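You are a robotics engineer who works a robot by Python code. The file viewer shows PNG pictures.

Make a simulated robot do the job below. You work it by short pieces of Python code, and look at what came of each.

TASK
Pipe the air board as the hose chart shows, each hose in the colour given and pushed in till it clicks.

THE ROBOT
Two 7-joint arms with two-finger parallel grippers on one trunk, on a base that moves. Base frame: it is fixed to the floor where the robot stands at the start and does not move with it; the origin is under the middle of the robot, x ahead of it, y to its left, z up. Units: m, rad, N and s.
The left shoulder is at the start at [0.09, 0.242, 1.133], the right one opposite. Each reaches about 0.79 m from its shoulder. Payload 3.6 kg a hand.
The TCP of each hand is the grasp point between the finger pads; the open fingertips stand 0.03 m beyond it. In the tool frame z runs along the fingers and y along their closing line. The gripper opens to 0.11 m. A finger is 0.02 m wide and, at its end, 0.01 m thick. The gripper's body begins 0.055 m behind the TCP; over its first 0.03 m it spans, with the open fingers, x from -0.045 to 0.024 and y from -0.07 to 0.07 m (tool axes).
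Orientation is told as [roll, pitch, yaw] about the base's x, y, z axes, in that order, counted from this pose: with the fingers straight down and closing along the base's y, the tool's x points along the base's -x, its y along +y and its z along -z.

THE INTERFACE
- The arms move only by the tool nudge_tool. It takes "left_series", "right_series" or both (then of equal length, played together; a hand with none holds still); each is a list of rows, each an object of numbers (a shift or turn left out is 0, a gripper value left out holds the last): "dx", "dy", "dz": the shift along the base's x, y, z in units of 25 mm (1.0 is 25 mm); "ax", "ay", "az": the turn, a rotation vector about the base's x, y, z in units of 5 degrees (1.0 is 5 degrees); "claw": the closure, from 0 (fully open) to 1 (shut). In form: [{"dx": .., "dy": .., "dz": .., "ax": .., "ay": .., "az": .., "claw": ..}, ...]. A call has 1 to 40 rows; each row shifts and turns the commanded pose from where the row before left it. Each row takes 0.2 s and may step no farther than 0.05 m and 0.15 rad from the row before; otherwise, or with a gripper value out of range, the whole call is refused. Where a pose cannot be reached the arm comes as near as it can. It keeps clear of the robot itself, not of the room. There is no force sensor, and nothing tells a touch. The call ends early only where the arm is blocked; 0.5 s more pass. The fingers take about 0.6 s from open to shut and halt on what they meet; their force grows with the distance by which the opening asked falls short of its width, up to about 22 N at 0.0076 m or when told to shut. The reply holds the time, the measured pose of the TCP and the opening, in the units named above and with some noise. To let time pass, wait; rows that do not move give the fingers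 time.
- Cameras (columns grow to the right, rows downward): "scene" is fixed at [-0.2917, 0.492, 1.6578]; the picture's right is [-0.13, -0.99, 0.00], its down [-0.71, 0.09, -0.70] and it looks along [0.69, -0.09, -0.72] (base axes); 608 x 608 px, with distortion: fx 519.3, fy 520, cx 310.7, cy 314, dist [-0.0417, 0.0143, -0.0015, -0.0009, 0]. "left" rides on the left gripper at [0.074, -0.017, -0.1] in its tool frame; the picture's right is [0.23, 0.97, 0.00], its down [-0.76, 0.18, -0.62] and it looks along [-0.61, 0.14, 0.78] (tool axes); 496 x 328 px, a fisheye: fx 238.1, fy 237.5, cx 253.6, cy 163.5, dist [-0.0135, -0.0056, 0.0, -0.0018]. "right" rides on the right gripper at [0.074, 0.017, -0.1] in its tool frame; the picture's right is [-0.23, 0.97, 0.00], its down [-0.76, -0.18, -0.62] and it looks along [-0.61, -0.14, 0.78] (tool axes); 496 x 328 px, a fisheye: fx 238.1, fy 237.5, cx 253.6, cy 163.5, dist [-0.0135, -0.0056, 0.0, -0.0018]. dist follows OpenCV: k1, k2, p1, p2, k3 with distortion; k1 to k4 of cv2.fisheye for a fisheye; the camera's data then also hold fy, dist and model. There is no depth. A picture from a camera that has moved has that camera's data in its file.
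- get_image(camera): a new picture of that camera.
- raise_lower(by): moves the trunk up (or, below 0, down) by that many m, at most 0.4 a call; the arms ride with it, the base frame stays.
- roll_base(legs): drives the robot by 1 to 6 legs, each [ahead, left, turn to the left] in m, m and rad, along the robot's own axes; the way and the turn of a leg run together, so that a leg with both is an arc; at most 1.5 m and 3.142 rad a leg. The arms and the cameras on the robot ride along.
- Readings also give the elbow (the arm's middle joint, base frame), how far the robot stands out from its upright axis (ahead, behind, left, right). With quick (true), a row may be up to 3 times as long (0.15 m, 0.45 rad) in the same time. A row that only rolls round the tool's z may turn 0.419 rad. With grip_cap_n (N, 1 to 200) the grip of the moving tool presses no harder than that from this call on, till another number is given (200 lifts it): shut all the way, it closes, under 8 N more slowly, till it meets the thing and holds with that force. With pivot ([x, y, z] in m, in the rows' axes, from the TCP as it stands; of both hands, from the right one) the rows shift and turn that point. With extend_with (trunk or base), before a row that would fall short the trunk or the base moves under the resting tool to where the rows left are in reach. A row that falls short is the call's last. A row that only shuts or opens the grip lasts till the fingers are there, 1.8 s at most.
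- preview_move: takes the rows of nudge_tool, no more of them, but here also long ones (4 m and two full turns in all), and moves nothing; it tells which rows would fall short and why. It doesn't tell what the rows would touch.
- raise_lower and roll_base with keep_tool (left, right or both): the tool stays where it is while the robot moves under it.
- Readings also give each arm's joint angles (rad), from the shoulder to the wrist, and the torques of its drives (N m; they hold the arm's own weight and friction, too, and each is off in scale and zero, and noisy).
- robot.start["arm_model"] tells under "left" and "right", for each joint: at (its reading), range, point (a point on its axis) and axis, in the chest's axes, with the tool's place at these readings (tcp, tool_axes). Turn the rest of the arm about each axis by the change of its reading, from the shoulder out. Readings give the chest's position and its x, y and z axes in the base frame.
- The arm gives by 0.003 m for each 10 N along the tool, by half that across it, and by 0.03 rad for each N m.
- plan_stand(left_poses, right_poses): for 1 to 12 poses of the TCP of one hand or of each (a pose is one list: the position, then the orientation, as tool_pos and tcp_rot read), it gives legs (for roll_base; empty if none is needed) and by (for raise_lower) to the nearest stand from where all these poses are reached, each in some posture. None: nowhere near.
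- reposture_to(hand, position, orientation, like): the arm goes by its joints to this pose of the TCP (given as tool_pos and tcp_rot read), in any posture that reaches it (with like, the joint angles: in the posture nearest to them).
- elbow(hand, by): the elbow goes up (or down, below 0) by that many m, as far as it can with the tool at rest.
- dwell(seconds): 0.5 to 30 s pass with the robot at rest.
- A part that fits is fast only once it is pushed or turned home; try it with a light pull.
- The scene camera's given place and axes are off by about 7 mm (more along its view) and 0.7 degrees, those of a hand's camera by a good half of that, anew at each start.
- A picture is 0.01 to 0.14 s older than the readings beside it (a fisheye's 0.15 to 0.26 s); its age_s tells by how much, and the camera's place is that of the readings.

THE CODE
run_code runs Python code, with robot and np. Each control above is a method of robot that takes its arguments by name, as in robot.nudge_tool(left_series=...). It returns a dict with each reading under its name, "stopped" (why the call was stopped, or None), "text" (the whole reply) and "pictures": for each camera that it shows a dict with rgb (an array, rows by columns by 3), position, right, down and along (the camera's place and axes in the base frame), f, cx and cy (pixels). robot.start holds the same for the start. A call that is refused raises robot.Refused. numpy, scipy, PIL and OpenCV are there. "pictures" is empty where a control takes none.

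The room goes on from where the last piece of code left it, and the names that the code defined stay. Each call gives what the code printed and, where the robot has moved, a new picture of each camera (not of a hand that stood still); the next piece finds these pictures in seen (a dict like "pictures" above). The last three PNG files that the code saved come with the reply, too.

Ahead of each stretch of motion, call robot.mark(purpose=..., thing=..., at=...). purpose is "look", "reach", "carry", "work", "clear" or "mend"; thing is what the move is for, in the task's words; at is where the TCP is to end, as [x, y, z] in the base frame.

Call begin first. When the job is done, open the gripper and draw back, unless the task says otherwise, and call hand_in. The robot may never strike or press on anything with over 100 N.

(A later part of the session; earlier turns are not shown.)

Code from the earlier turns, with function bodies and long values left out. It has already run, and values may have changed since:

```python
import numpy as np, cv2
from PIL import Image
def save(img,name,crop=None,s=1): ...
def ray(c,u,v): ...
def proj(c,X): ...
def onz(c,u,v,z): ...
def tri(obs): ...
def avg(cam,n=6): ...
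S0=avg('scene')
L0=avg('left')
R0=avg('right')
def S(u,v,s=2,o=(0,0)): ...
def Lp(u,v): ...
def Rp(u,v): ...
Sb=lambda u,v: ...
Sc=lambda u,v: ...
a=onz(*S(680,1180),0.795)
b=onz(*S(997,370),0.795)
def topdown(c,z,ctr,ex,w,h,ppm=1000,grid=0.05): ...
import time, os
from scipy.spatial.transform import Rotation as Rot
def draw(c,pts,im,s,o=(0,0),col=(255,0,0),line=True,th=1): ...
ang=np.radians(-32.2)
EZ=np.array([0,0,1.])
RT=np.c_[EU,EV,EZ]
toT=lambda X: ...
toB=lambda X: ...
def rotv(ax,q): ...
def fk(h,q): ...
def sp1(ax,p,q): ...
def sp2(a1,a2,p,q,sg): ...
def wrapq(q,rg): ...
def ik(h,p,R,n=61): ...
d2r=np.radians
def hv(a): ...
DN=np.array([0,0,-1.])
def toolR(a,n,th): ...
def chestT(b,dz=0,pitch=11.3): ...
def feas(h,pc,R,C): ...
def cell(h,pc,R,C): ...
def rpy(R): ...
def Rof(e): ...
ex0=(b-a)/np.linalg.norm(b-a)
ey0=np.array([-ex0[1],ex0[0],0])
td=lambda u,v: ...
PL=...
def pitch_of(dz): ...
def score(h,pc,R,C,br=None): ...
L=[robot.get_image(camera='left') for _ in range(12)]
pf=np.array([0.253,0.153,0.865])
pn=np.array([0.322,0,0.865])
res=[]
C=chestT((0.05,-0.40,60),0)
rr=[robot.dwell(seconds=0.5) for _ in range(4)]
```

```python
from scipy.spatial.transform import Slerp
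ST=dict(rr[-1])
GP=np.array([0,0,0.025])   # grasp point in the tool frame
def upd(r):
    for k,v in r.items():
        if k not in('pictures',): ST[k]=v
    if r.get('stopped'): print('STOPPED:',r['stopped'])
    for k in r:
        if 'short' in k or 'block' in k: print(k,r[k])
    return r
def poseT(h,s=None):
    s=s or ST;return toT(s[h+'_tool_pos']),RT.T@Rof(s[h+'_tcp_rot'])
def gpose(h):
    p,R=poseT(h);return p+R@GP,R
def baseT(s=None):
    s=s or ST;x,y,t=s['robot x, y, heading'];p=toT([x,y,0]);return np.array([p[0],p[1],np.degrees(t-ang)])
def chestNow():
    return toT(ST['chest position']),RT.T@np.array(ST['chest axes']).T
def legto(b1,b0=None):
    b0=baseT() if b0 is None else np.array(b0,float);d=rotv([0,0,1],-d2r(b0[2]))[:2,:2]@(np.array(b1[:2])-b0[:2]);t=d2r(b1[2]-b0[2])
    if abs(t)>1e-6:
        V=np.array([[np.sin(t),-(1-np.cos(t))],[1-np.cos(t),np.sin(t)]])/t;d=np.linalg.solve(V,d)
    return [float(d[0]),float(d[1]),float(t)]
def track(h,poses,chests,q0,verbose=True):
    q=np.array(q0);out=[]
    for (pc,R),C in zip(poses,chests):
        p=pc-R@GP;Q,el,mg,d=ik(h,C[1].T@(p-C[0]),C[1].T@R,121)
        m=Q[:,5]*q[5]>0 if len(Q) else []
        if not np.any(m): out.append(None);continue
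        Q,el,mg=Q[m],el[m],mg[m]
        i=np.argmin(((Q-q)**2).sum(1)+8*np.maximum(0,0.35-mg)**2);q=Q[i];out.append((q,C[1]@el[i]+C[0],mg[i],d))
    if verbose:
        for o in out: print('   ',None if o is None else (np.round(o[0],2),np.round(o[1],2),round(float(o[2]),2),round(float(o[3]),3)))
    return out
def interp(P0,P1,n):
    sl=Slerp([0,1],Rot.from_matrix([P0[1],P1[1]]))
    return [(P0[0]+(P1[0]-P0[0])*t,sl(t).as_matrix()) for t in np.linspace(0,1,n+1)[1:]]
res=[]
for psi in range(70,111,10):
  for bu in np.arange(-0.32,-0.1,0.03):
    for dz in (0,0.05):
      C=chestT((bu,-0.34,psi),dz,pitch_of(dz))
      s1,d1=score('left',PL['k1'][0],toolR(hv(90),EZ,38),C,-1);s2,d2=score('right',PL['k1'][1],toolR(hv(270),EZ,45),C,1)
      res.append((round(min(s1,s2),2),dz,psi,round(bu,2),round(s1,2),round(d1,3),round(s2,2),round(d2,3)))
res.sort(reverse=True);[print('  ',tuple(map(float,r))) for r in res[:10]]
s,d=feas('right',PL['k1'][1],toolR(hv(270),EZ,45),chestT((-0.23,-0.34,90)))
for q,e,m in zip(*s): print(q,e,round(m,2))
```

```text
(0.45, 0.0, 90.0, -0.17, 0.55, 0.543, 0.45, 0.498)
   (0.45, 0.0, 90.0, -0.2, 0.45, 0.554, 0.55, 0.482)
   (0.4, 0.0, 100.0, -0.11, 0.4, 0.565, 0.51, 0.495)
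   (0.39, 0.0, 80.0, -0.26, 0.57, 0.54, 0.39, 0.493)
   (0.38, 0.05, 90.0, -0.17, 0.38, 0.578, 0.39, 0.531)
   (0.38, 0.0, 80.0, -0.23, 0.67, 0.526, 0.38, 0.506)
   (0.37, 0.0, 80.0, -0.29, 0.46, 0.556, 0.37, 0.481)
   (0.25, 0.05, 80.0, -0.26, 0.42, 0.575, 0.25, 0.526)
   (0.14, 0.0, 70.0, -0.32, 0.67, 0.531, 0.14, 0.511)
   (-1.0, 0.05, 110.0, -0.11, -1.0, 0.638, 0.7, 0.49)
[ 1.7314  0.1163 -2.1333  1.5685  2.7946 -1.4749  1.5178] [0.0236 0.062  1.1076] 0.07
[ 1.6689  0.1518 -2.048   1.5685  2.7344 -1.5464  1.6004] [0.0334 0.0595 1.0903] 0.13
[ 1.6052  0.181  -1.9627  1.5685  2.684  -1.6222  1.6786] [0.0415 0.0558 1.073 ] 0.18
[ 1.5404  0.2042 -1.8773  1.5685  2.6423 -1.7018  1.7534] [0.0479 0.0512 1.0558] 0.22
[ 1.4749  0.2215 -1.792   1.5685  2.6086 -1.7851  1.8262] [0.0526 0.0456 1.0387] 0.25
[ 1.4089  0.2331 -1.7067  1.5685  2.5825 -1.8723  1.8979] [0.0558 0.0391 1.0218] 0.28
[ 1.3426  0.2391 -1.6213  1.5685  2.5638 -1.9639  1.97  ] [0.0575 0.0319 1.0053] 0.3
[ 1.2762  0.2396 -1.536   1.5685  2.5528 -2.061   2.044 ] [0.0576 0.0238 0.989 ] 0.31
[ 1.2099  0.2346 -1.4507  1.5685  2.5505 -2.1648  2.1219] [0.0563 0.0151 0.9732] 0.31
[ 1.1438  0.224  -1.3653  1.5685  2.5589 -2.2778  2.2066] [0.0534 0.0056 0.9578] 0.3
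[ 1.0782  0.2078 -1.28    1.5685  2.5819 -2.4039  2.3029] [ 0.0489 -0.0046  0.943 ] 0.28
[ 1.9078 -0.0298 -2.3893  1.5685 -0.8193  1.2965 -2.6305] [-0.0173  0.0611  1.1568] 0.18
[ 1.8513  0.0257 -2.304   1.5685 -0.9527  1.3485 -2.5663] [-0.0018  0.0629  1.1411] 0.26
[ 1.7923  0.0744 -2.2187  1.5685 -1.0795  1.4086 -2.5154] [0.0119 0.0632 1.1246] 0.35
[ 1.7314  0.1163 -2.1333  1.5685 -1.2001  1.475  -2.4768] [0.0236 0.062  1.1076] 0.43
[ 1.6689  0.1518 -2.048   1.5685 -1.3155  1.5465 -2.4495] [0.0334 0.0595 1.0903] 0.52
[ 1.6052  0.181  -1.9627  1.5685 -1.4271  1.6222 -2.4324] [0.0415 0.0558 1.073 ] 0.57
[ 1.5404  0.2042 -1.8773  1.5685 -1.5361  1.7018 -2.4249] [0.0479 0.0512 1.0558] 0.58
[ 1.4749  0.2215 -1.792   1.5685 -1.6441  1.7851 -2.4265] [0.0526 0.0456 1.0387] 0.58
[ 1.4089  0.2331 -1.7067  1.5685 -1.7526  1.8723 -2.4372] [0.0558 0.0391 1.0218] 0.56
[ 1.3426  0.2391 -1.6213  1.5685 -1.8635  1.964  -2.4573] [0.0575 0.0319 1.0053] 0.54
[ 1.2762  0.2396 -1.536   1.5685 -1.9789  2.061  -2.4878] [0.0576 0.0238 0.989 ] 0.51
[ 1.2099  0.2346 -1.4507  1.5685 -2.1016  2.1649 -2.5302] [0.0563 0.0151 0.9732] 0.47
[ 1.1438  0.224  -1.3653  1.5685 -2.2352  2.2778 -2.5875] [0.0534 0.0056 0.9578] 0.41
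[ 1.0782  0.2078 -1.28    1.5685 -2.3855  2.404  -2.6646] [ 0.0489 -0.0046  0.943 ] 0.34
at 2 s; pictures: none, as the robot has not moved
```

```python
def dense(P0,wps,vs,ws,blend):
    """grasp-point path through waypoints; returns function of s in [0,1] and its length in rows"""
    pts=[P0]+list(wps);seg=[]
    for A,B in zip(pts[:-1],pts[1:]):
        da=Rot.from_matrix(B[1]@A[1].T).magnitude()
        dt=np.linalg.norm((B[0]-B[1]@GP)-(A[0]-A[1]@GP))
        seg.append(max(dt/vs,np.linalg.norm(B[0]-A[0])/vs,da/ws,1e-3))
    T=np.r_[0,np.cumsum(seg)];N=400;t=np.linspace(0,T[-1],N)
    pos=np.c_[[np.interp(t,T,[p[0][i] for p in pts]) for i in range(3)]].T
    qs=Slerp(T,Rot.from_matrix([p[1] for p in pts]))(np.clip(t,0,T[-1])).as_quat()
    for i in range(1,N):
        if qs[i]@qs[i-1]<0: qs[i]*=-1
    X=np.c_[pos,qs]
    if blend>0 and len(pts)>2:
        k=int(min(blend/T[-1]*N,N/4))
        if k>0:
            Xp=np.vstack([2*X[0]-X[k:0:-1],X,2*X[-1]-X[-2:-k-2:-1]]);w=np.hanning(2*k+3)[1:-1];w/=w.sum()
            X=np.c_[[np.convolve(Xp[:,i],w,'valid') for i in range(7)]].T
    def f(s):
        x=np.array([np.interp(s,np.linspace(0,1,N),X[:,i]) for i in range(7)])
        return x[:3],Rot.from_quat(x[3:]).as_matrix()
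    return f,T[-1]
def ease(n):
    w=np.ones(n)
    if n>=6: w[0]=w[-1]=0.4;w[1]=w[-2]=0.8
    elif n>=3: w[0]=w[-1]=0.6
    return np.cumsum(w)/w.sum()
CL={'left':0.,'right':0.}
claw_of=lambda w:float(np.clip(1-w/0.11,0,1))
def plan(vs=0.035,ws=0.12,blend=1.5,n=None,claw={},**W):
    F={h:dense(gpose(h),w,vs,ws,blend) for h,w in W.items()}
    L=max(f[1] for f in F.values())
    if n is None: n=int(np.ceil(L+(1.6 if L>4 else 0.8 if L>1.5 else 0)))
    n=max(n,1);out={};poses={}
    for h,(f,_) in F.items():
        prev=gpose(h);rows=[];poses[h]=[]
        for i,s in enumerate(ease(n)):
            cur=f(s);poses[h].append(cur)
            dp=RT@((cur[0]-cur[1]@GP)-(prev[0]-prev[1]@GP))/0.025
            dr=RT@Rot.from_matrix(cur[1]@prev[1].T).as_rotvec()/d2r(5)
            row=dict(zip(['dx','dy','dz','ax','ay','az'],[round(float(x),5) for x in np.r_[dp,dr]]))
            if h in claw: row['claw']=claw[h]
            rows.append(row);prev=cur
        out[h+'_series']=rows
    return out,poses
def check(pl,verbose=False,every=3):
    rows,poses=pl
    for h,ps in poses.items():
        o=track(h,ps,[chestNow()]*len(ps),ST[h+'_joint angles'],False)
        bad=[i for i,x in enumerate(o) if x is None];g=[x for x in o if x is not None]
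        print(h,'rows',len(ps),'bad',bad,'min margin %.2f'%min(x[2] for x in g),'max d %.3f'%max(x[3] for x in g),'end q',np.round(g[-1][0],2),'elbow',np.round(g[-1][1],2))
    r=robot.preview_move(**rows);print('preview:',r['text'])
def show():
    for h in('left','right'):
        p,R=gpose(h);print(h,'G',p,'z',np.round(R[:,2],3),'x',np.round(R[:,0],3),'w',ST[h+'_grip_width'],'q',np.round(ST[h+'_joint angles'],2),'el',np.round(toT(ST[h+'_elbow']),2))
    print('base',baseT(),'chest',np.round(chestNow()[0],3),'t',ST['t'])
def go(pl,**kw):
    r=upd(robot.nudge_tool(**pl[0],**kw))
    for h,ps in pl[1].items():
        p,R=gpose(h);print(h,'err mm',np.round((p-ps[-1][0])*1e3,1),'deg',np.round(np.degrees(Rot.from_matrix(R@ps[-1][1].T).as_rotvec()),2))
    return r
def mark(purpose,thing,P):
    robot.mark(purpose=purpose,thing=thing,at=[float(x) for x in toB(P[0]-P[1]@GP)])
show()
WL=(np.array([-0.33,0.33,0.91]),toolR(hv(72),EZ,42))
pl=plan(left=[WL],claw={'left':claw_of(0.04)});check(pl)
o=track('left',pl[1]['left'],[chestNow()]*40,ST['left_joint angles'])
bs=[baseT()+(np.array([-0.185,-0.34,90])-baseT())*t for t in np.linspace(0,1,7)]
o=track('left',[WL]*7,[chestT(b_) for b_ in bs],o[-1][0])
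```

```text
left G [-0.1549  0.2442  0.9148] z [ 0.001 -0.    -1.   ] x [-0.846 -0.533 -0.001] w 0.1097 q [ 0.97  1.49 -0.72  1.61  2.17 -1.99  0.74] el [-0.4   0.09  1.12]
right G [ 0.2041 -0.3393  0.9984] z [-0.001 -0.003 -1.   ] x [-0.846 -0.533  0.003] w 0.11 q [ 1.94  0.66 -1.49  2.07 -2.05  2.05 -2.4 ] el [ 0.29 -0.61  1.18]
base [-0.2201 -0.4546 32.1427] chest [-0.161 -0.414  1.138] t 2.0
left rows 23 bad [] min margin 0.44 max d 0.458 end q [ 0.87  2.12 -1.45  1.89  0.42 -0.32 -1.29] elbow [-0.49 -0.01  1.25]
preview: every row is in reach
    (array([ 0.97,  1.49, -0.73,  1.61,  2.15, -1.99,  0.71]), array([-0.4 ,  0.09,  1.12]), 0.71, 0.458)
    (array([ 0.96,  1.5 , -0.73,  1.62,  2.13, -2.  ,  0.63]), array([-0.4 ,  0.09,  1.12]), 0.74, 0.456)
    (array([ 0.95,  1.51, -0.73,  1.64,  2.09, -2.  ,  0.54]), array([-0.4 ,  0.09,  1.12]), 0.77, 0.452)
    (array([ 0.93,  1.53, -0.73,  1.67,  2.05, -1.99,  0.44]), array([-0.41,  0.08,  1.12]), 0.82, 0.447)
    (array([ 0.9 ,  1.55, -0.73,  1.7 ,  2.  , -1.96,  0.33]), array([-0.41,  0.08,  1.13]), 0.82, 0.441)
    (array([ 0.87,  1.58, -0.73,  1.73,  1.94, -1.92,  0.22]), array([-0.42,  0.08,  1.14]), 0.79, 0.435)
    (array([ 0.88,  1.62, -0.77,  1.76,  1.88, -1.87,  0.11]), array([-0.42,  0.08,  1.14]), 0.75, 0.428)
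    (array([ 0.89,  1.65, -0.81,  1.79,  1.82, -1.81, -0.  ]), array([-0.43,  0.07,  1.15]), 0.72, 0.42)
    (array([ 0.9 ,  1.69, -0.85,  1.83,  1.75, -1.74, -0.12]), array([-0.44,  0.07,  1.16]), 0.68, 0.413)
    (array([ 0.9 ,  1.73, -0.9 ,  1.86,  1.68, -1.66, -0.23]), array([-0.44,  0.06,  1.17]), 0.65, 0.405)
    (array([ 0.9 ,  1.77, -0.94,  1.89,  1.61, -1.57, -0.34]), array([-0.45,  0.06,  1.18]), 0.62, 0.398)
    (array([ 0.9 ,  1.81, -0.98,  1.92,  1.53, -1.48, -0.45]), array([-0.46,  0.05,  1.18]), 0.59, 0.392)
    (array([ 0.89,  1.86, -1.02,  1.95,  1.45, -1.39, -0.56]), array([-0.46,  0.04,  1.19]), 0.56, 0.386)
    (array([ 0.88,  1.9 , -1.07,  1.97,  1.36, -1.28, -0.67]), array([-0.47,  0.04,  1.2 ]), 0.54, 0.381)
    (array([ 0.87,  1.94, -1.11,  1.99,  1.27, -1.17, -0.77]), array([-0.47,  0.03,  1.21]), 0.53, 0.377)
    (array([ 0.86,  1.98, -1.15,  2.  ,  1.18, -1.05, -0.87]), array([-0.48,  0.02,  1.22]), 0.52, 0.374)
    (array([ 0.85,  2.02, -1.19,  2.  ,  1.08, -0.93, -0.96]), array([-0.48,  0.02,  1.23]), 0.51, 0.374)
    (array([ 0.83,  2.05, -1.24,  2.  ,  0.97, -0.81, -1.04]), array([-0.48,  0.01,  1.24]), 0.52, 0.375)
    (array([ 0.82,  2.08, -1.28,  1.98,  0.85, -0.69, -1.11]), array([-0.48,  0.01,  1.24]), 0.49, 0.378)
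    (array([ 0.8 ,  2.1 , -1.32,  1.96,  0.71, -0.56, -1.15]), array([-0.48,  0.  ,  1.25]), 0.47, 0.383)
    (array([ 0.79,  2.12, -1.37,  1.93,  0.55, -0.44, -1.17]), array([-0.48,  0.  ,  1.25]), 0.45, 0.39)
    (array([ 0.81,  2.12, -1.41,  1.9 ,  0.41, -0.35, -1.19]), array([-0.49, -0.  ,  1.25]), 0.44, 0.397)
    (array([ 0.87,  2.12, -1.45,  1.89,  0.42, -0.32, -1.29]), array([-0.49, -0.01,  1.25]), 0.44, 0.4)
    (array([ 0.87,  2.12, -1.45,  1.87,  0.42, -0.31, -1.3 ]), array([-0.49, -0.01,  1.24]), 0.45, 0.403)
    (array([ 0.67,  1.97, -1.11,  1.94,  0.63, -0.47, -1.44]), array([-0.53,  0.  ,  1.23]), 0.58, 0.389)
    (array([ 0.67,  1.72, -0.85,  1.96,  0.89, -0.74, -1.73]), array([-0.58,  0.  ,  1.17]), 0.56, 0.384)
    (array([ 0.85,  1.39, -0.81,  1.94,  1.  , -1.04, -1.91]), array([-0.61, -0.  ,  1.09]), 0.58, 0.388)
    (array([ 0.99,  1.09, -0.85,  1.89,  1.02, -1.22, -2.  ]), array([-0.6 , -0.  ,  1.03]), 0.63, 0.4)
    (array([ 1.11,  0.84, -0.94,  1.81,  1.02, -1.29, -2.06]), array([-0.6 , -0.01,  1.01]), 0.71, 0.417)
    (array([ 1.19,  0.62, -1.02,  1.71,  1.01, -1.3 , -2.12]), array([-0.59, -0.02,  1.  ]), 0.8, 0.438)
at 2 s; pictures: scene
```

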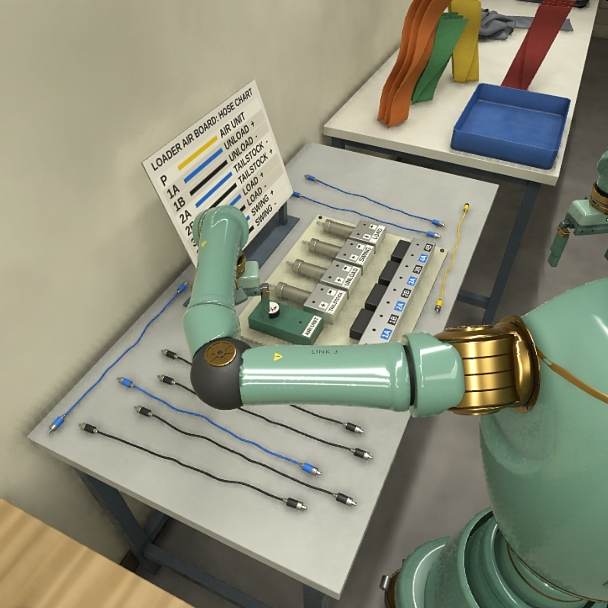

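```python
WL=(np.array([-0.32,0.39,0.91]),toolR(hv(78),EZ,54))
pl=plan(left=[WL],claw={'left':claw_of(0.04)});check(pl)
o=track('left',pl[1]['left'],[chestNow()]*40,ST['left_joint angles'],False);print(o[-1])
o=track('left',[WL]*7,[chestT(b_) for b_ in bs],o[-1][0])
```

```text
left rows 22 bad [] min margin 0.66 max d 0.474 end q [ 1.02  1.9  -1.28  1.53  1.61 -0.71 -2.28] elbow [-0.48  0.03  1.19]
preview: every row is in reach
(array([ 1.0183,  1.901 , -1.28  ,  1.5258,  1.6054, -0.7132, -2.2799]), array([-0.4772,  0.0318,  1.1914]), np.float64(0.6646197017040181), np.float64(0.47436003225427026))
    (array([ 1.02,  1.9 , -1.28,  1.51,  1.62, -0.71, -2.3 ]), array([-0.48,  0.03,  1.19]), 0.67, 0.477)
    (array([ 1.12,  1.67, -1.15,  1.57,  1.47, -0.97, -2.15]), array([-0.51,  0.04,  1.15]), 0.85, 0.466)
    (array([ 1.23,  1.42, -1.11,  1.58,  1.4 , -1.17, -2.08]), array([-0.54,  0.05,  1.11]), 0.92, 0.465)
    (array([ 1.31,  1.15, -1.11,  1.54,  1.35, -1.31, -2.05]), array([-0.54,  0.05,  1.08]), 0.95, 0.472)
    (array([ 1.39,  0.9 , -1.15,  1.47,  1.32, -1.37, -2.05]), array([-0.54,  0.05,  1.07]), 0.95, 0.485)
    (array([ 1.44,  0.65, -1.19,  1.36,  1.3 , -1.38, -2.09]), array([-0.54,  0.05,  1.06]), 0.91, 0.504)
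    (array([ 1.49,  0.4 , -1.24,  1.22,  1.29, -1.36, -2.15]), array([-0.52,  0.04,  1.06]), 0.8, 0.525)
at 2 s; pictures: scene
```

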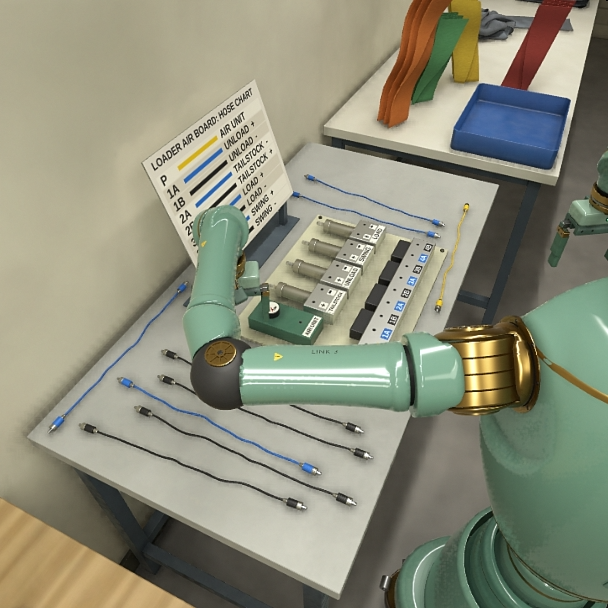

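```python
SHOTS=[dict(cam='left',c=L0,st=dict(robot.start),tag='start'),dict(cam='right',c=R0,st=dict(robot.start),tag='start'),dict(cam='scene',c=S0,st=dict(robot.start),tag='start')]
def shot(cam,tag='',n=8):
    c=avg(cam,n);SHOTS.append(dict(cam=cam,c=c,st={k:v for k,v in ST.items()},tag=tag));print('shot',len(SHOTS)-1,cam,tag);return c
mark('reach','black hose for 4B',WL)
go(pl);show()
time.sleep(0.4)
S1=shot('scene');L1=shot('left')
save(S1['rgb'],'a.png',(130,70,330,290),5);save(L1['rgb'],'b.png',None,3);save(S1['rgb'],'c.png',(230,190,480,410),5)
```

```text
left err mm [-1.3 -1.7 -0.1] deg [ 0.15 -0.03  0.07]
left G [-0.3213  0.3883  0.9099] z [ 0.122  0.577 -0.807] x [0.167 0.79  0.59 ] w 0.0397 q [ 0.94  1.92 -1.24  1.53  1.61 -0.67 -2.28] el [-0.47  0.03  1.2 ]
right G [ 0.2039 -0.3391  0.9986] z [-0.001 -0.003 -1.   ] x [-0.846 -0.533  0.003] w 0.11 q [ 1.94  0.66 -1.49  2.07 -2.05  2.05 -2.4 ] el [ 0.29 -0.61  1.18]
base [-0.2201 -0.4546 32.1427] chest [-0.161 -0.414  1.138] t 7.0
shot 3 scene 
shot 4 left
at 7 s; pictures: scene, left, a.png, b.png, c.png
```

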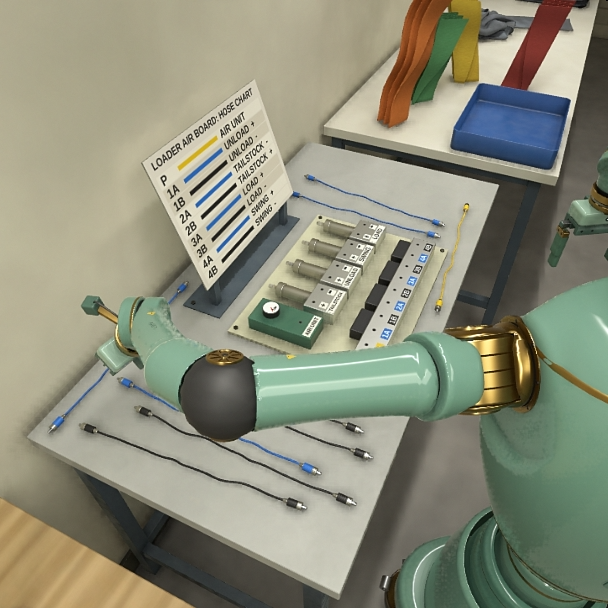

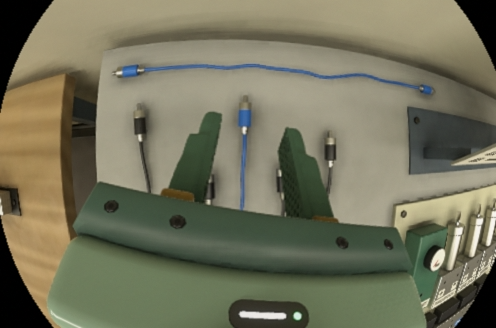

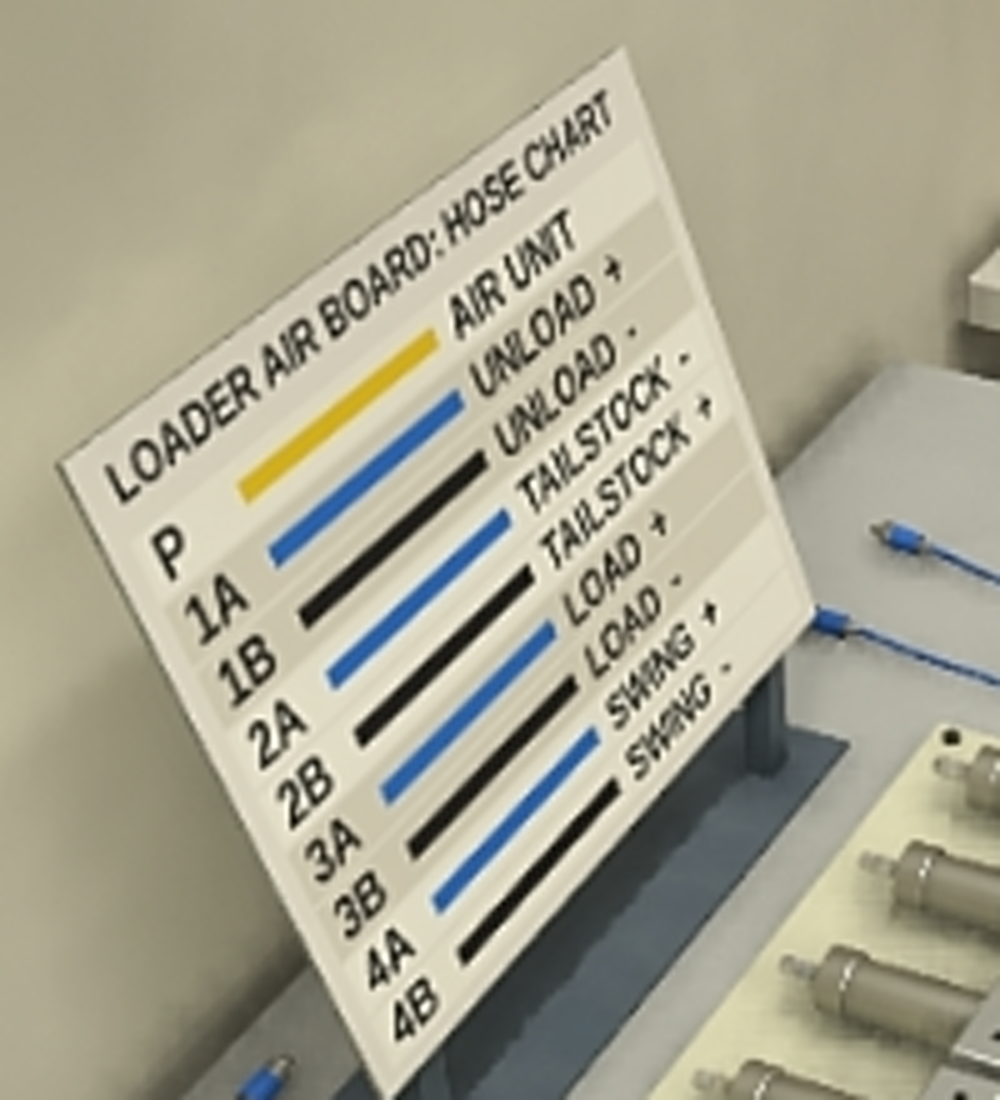

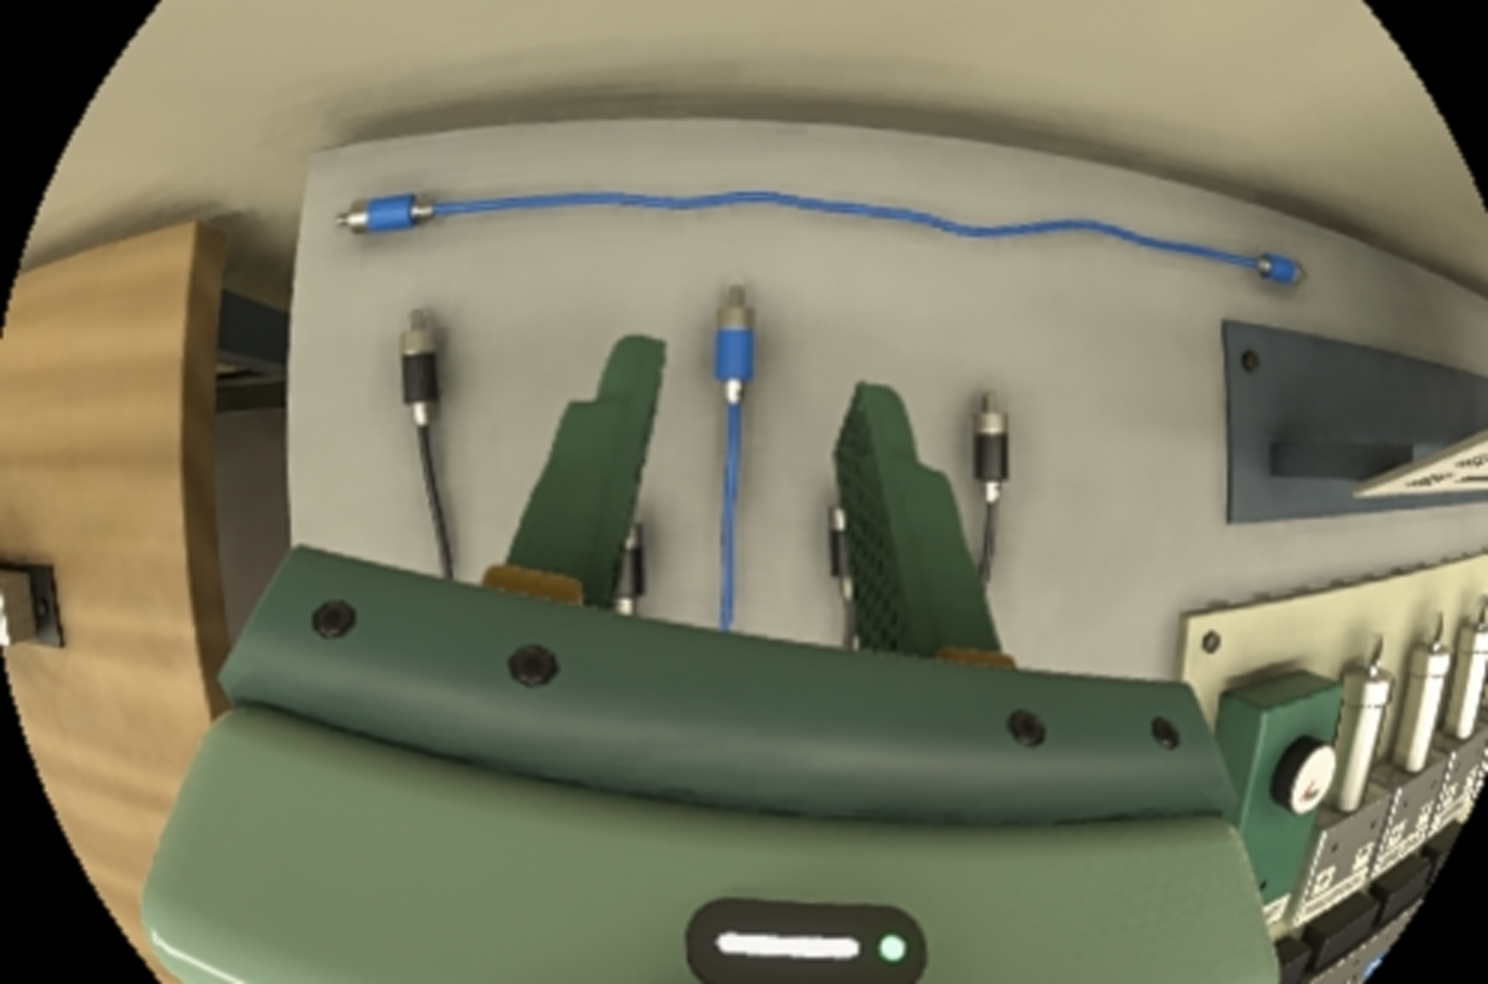

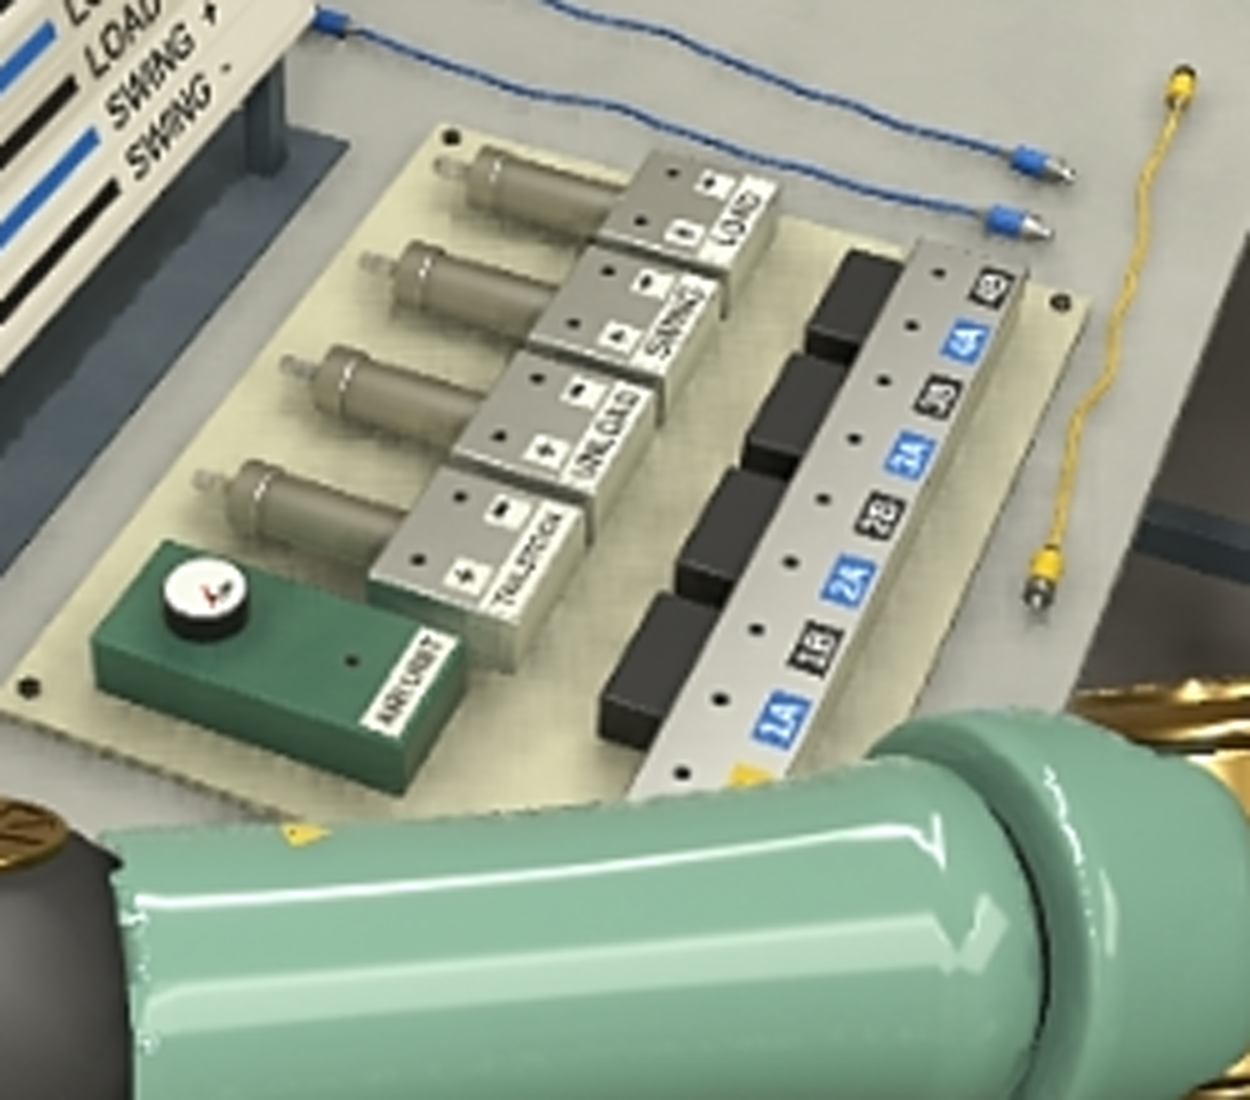

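```python
leg=legto((-0.185,-0.345,90));print(leg)
PN=(PL['k1'][1]+[0,0,0.06],toolR(hv(270),EZ,45))
mark('reach','black hose for 4B',PN)
r=upd(robot.roll_base(legs=[leg],keep_tool='left'));print(r['text']);show()
time.sleep(0.4)
S2=shot('scene');L2=shot('left');R2=shot('right')
save(S2['rgb'],'a.png',None,2);save(R2['rgb'],'b.png',None,3)
```

```text
[0.11785659792864747, 0.023274011098838438, 1.0098003076527224]
t: 15.5
left_tool_pos: [0.3728, 0.7509, 0.9294]
left_tcp_rot: [-0.002, 0.626, -2.365]
left_grip_width: 0.0397
left_joint angles: [1.4, 0.36, -1.063, 1.21, 1.223, -1.45, -2.201]
left_joint torques: [18.05, 0.07, 6.37, 3.41, -0.17, 0.26, 0.05]
left_elbow: [0.0232, 0.5685, 1.0386]
right_tool_pos: [0.432, 0.3542, 1.0231]
right_tcp_rot: [0.0, 0.002, 0.989]
right_grip_width: 0.11
right_joint angles: [1.937, 0.658, -1.489, 2.072, -2.054, 2.054, -2.403]
right_joint torques: [14.11, -0.39, 6.46, -0.79, 0.01, -0.13, 0.02]
right_elbow: [0.6244, 0.1423, 1.1787]
trunk travel left (down, up): [-0.25, 0.513]
robot x, y, heading: [0.0914, 0.0746, 0.985]
stands out: [0.749, 0.302, 0.406, 0.472]
chest position: [0.1313, 0.1356, 1.1375]
chest axes: [[0.539, 0.8191, -0.1965], [-0.8353, 0.5498, 0.0003], [0.1082, 0.164, 0.9805]]
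left G [-0.3019  0.3953  0.9091] z [ 0.133  0.571 -0.81 ] x [0.186 0.789 0.586] w 0.0397 q [ 1.4   0.36 -1.06  1.21  1.22 -1.45 -2.2 ] el [-0.5   0.04  1.04]
right G [-0.0437  0.0769  0.9981] z [-0.    -0.002 -1.   ] x [-0.02  -1.     0.002] w 0.11 q [ 1.94  0.66 -1.49  2.07 -2.05  2.05 -2.4 ] el [0.23 0.   1.18]
base [-0.1829 -0.3412 88.6363] chest [-0.182 -0.268  1.138] t 15.5
shot 5 scene 
shot 6 left 
shot 7 right
at 16 s; pictures: scene, right, left, a.png, b.png
```

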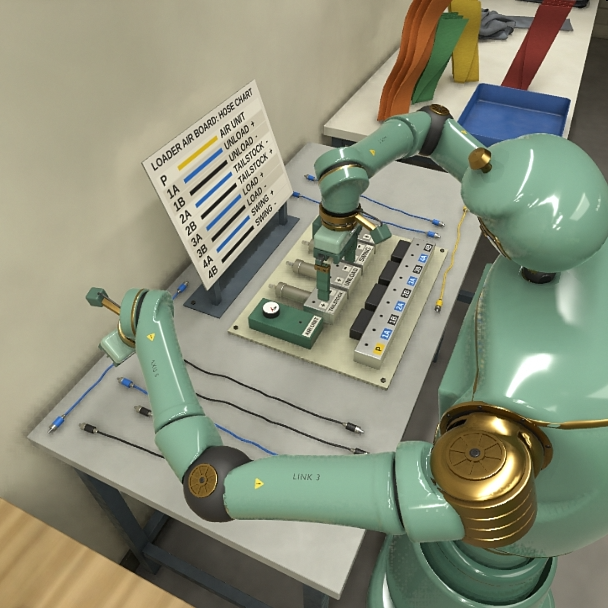

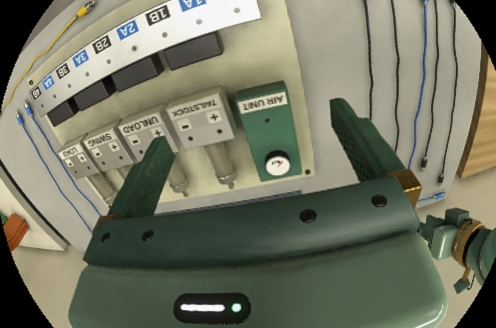

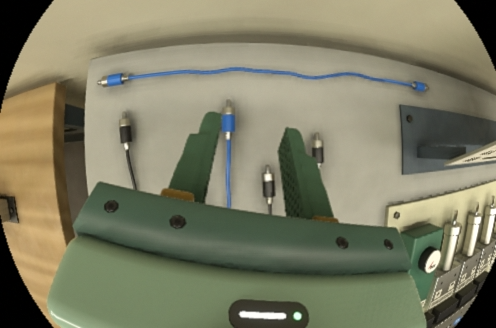

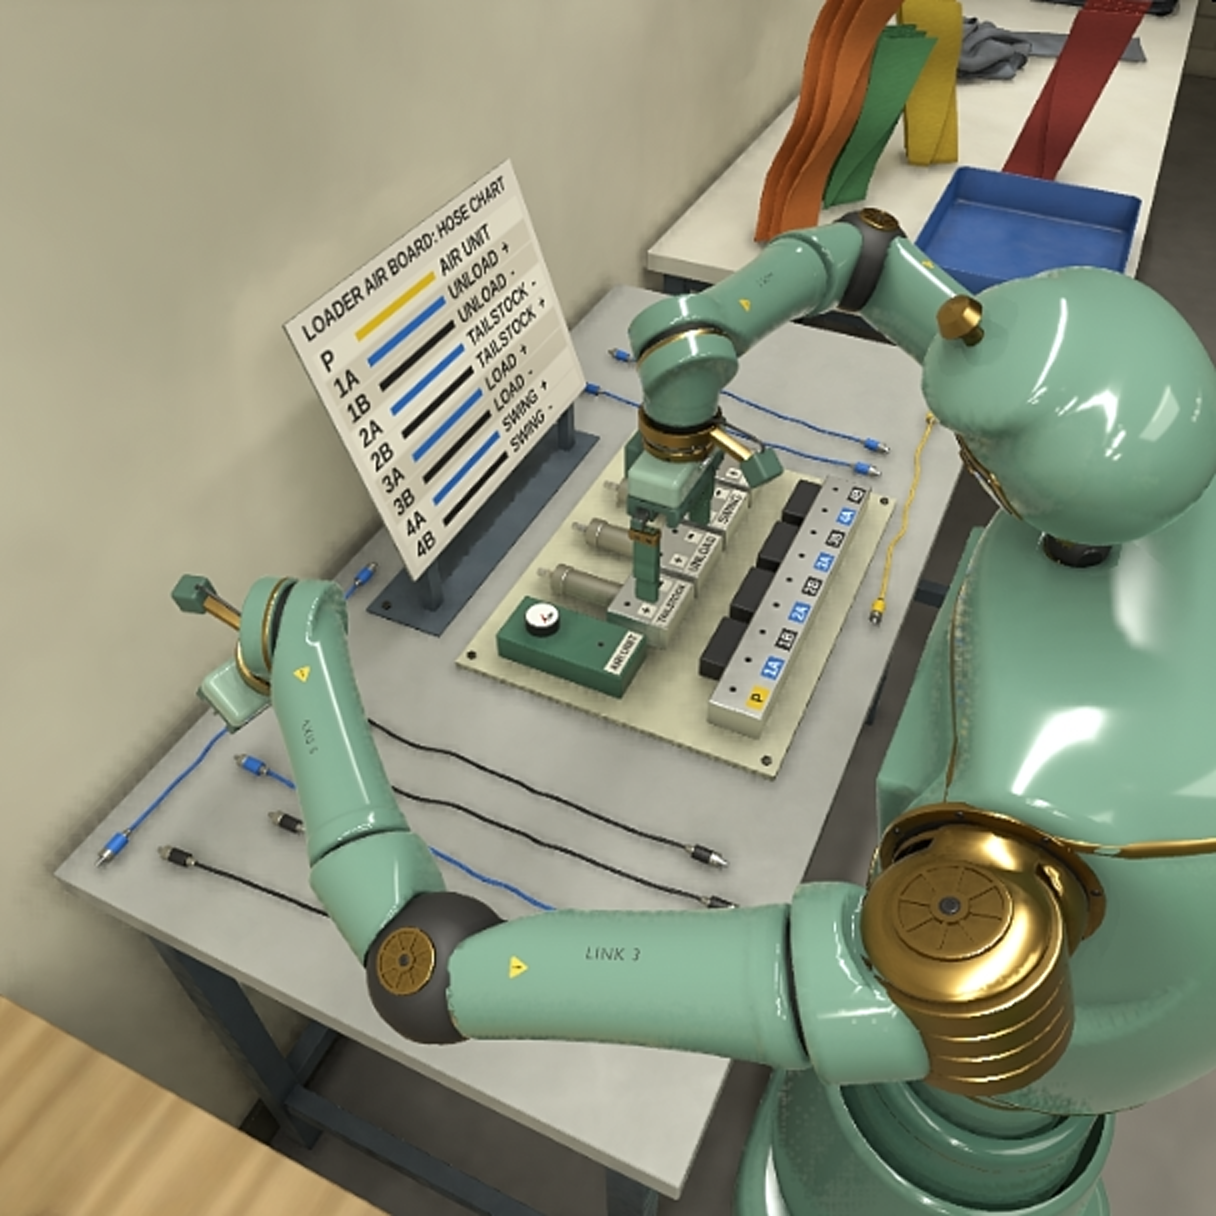

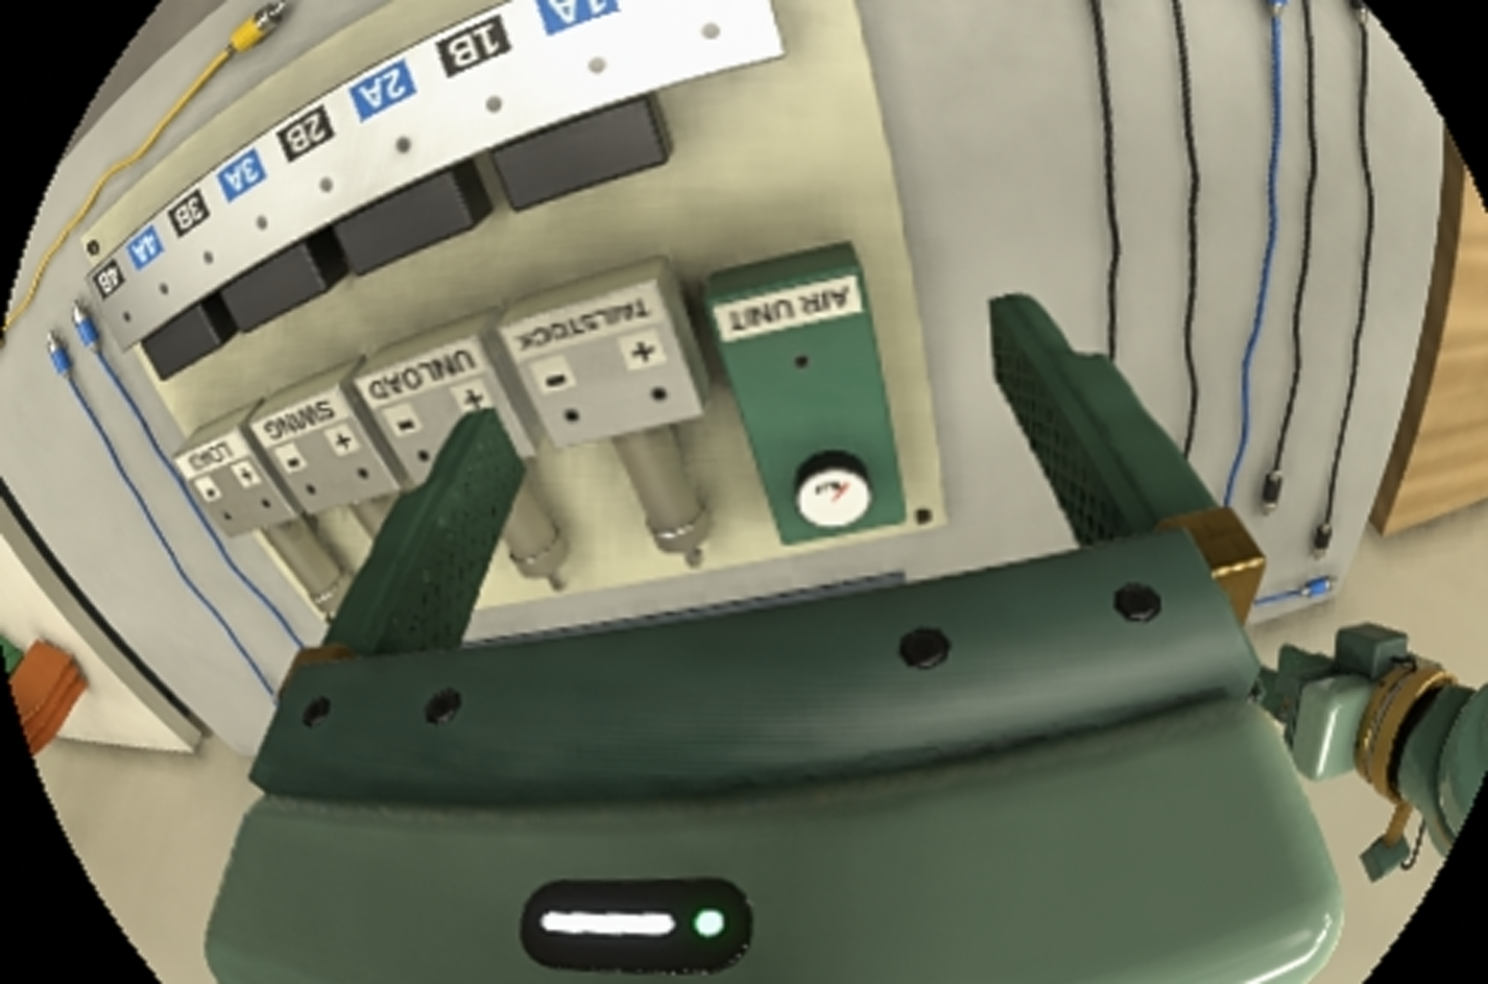

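```python
def camR(c): 
    M=np.c_[c['right'],c['down'],c['along']];U,_,Vt=np.linalg.svd(M);return U@Vt
for i,s in enumerate(SHOTS):
    if s['cam']!='scene':
        h=s['cam'];R=Rof(s['st'][h+'_tcp_rot']);p=np.array(s['st'][h+'_tool_pos'])
        Cp=np.array(s['st']['chest position']);CR=np.array(s['st']['chest axes']).T
        pk,Rk,_=fk(h,np.array(s['st'][h+'_joint angles']))
        print(i,h,R.T@(s['c']['position']-p),Rot.from_matrix(R.T@camR(s['c'])).as_rotvec(),'fk-read',Cp+CR@pk-p)
def zoom(c,ctr,half,s,ticks=True):
    x0=int(round(ctr[0]))-half[0];y0=int(round(ctr[1]))-half[1];W=2*half[0];H=2*half[1]
    M=np.array([[1/s,0,x0-.5+.5/s],[0,1/s,y0-.5+.5/s]])
    im=cv2.warpAffine(c['rgb'],M,(W*s,H*s),flags=cv2.INTER_CUBIC|cv2.WARP_INVERSE_MAP)
    if ticks:
        for x in range(x0,x0+W):
            if x%10==0: X=int((x-x0+.5)*s);cv2.line(im,(X,0),(X,8),(255,0,0),1);cv2.putText(im,str(x),(X-12,20),0,.4,(255,0,0),1)
        for y in range(y0,y0+H):
            if y%10==0: Y=int((y-y0+.5)*s);cv2.line(im,(0,Y),(8,Y),(255,0,0),1);cv2.putText(im,str(y),(10,Y+4),0,.4,(255,0,0),1)
    return im,(x0,y0)
def gam(im,g=0.6): return (255*(im/255.)**g).astype(np.uint8)
def fingers(w,z0=-0.0):
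    out=[]
    for sg in (1,-1):
        y=sg*w/2;y2=sg*(w/2+0.01)
        out.append(np.array([[0.01,y,z0],[0.01,y,0.03],[-0.01,y,0.03],[-0.01,y,z0]]));out.append(np.array([[0.01,y,0.03],[0.01,y2,0.03],[0.01,y2,z0]]))
    return out
def toolcam(s):
    h=s['cam'];R=Rof(s['st'][h+'_tcp_rot']);p=np.array(s['st'][h+'_tool_pos']);c=dict(s['c'])
    c['position']=R.T@(c['position']-p)
    for k in('right','down','along'): c[k]=R.T@c[k]
    return c
ims=[]
for i,ctrs in [(0,[(160,125),(345,160)]),(4,[(205,130),(295,150)]),(7,[(155,155),(345,120)])]:
    s=SHOTS[i];c=toolcam(s);row=[]
    for ctr in ctrs:
        im,o=zoom(c,ctr,(28,28),9);im=gam(im)
        for f in fingers(s['st'][s['cam']+'_grip_width']): draw(c,f,im,9,o)
        row.append(im)
    ims.append(np.vstack(row))
Image.fromarray(np.hstack(ims)).save('a.png')
```

```text
0 left [ 0.0759 -0.018  -0.1023] [-0.5663 -0.446   1.2877] fk-read [-0.0011  0.0009  0.003 ]
1 right [ 0.0747  0.0173 -0.099 ] [-0.4824 -0.6041  1.7233] fk-read [-0.0008  0.0002  0.0023]
4 left [ 0.0739 -0.0184 -0.1002] [-0.5666 -0.4489  1.2863] fk-read [0.001  0.0009 0.0023]
6 left [ 0.073  -0.0191 -0.1012] [-0.5677 -0.45    1.2889] fk-read [-0.0012  0.0001  0.001 ]
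7 right [ 0.0736  0.0185 -0.0989] [-0.48   -0.6044  1.7237] fk-read [-0.0003  0.      0.0013]
at 16 s; pictures: a.png
```

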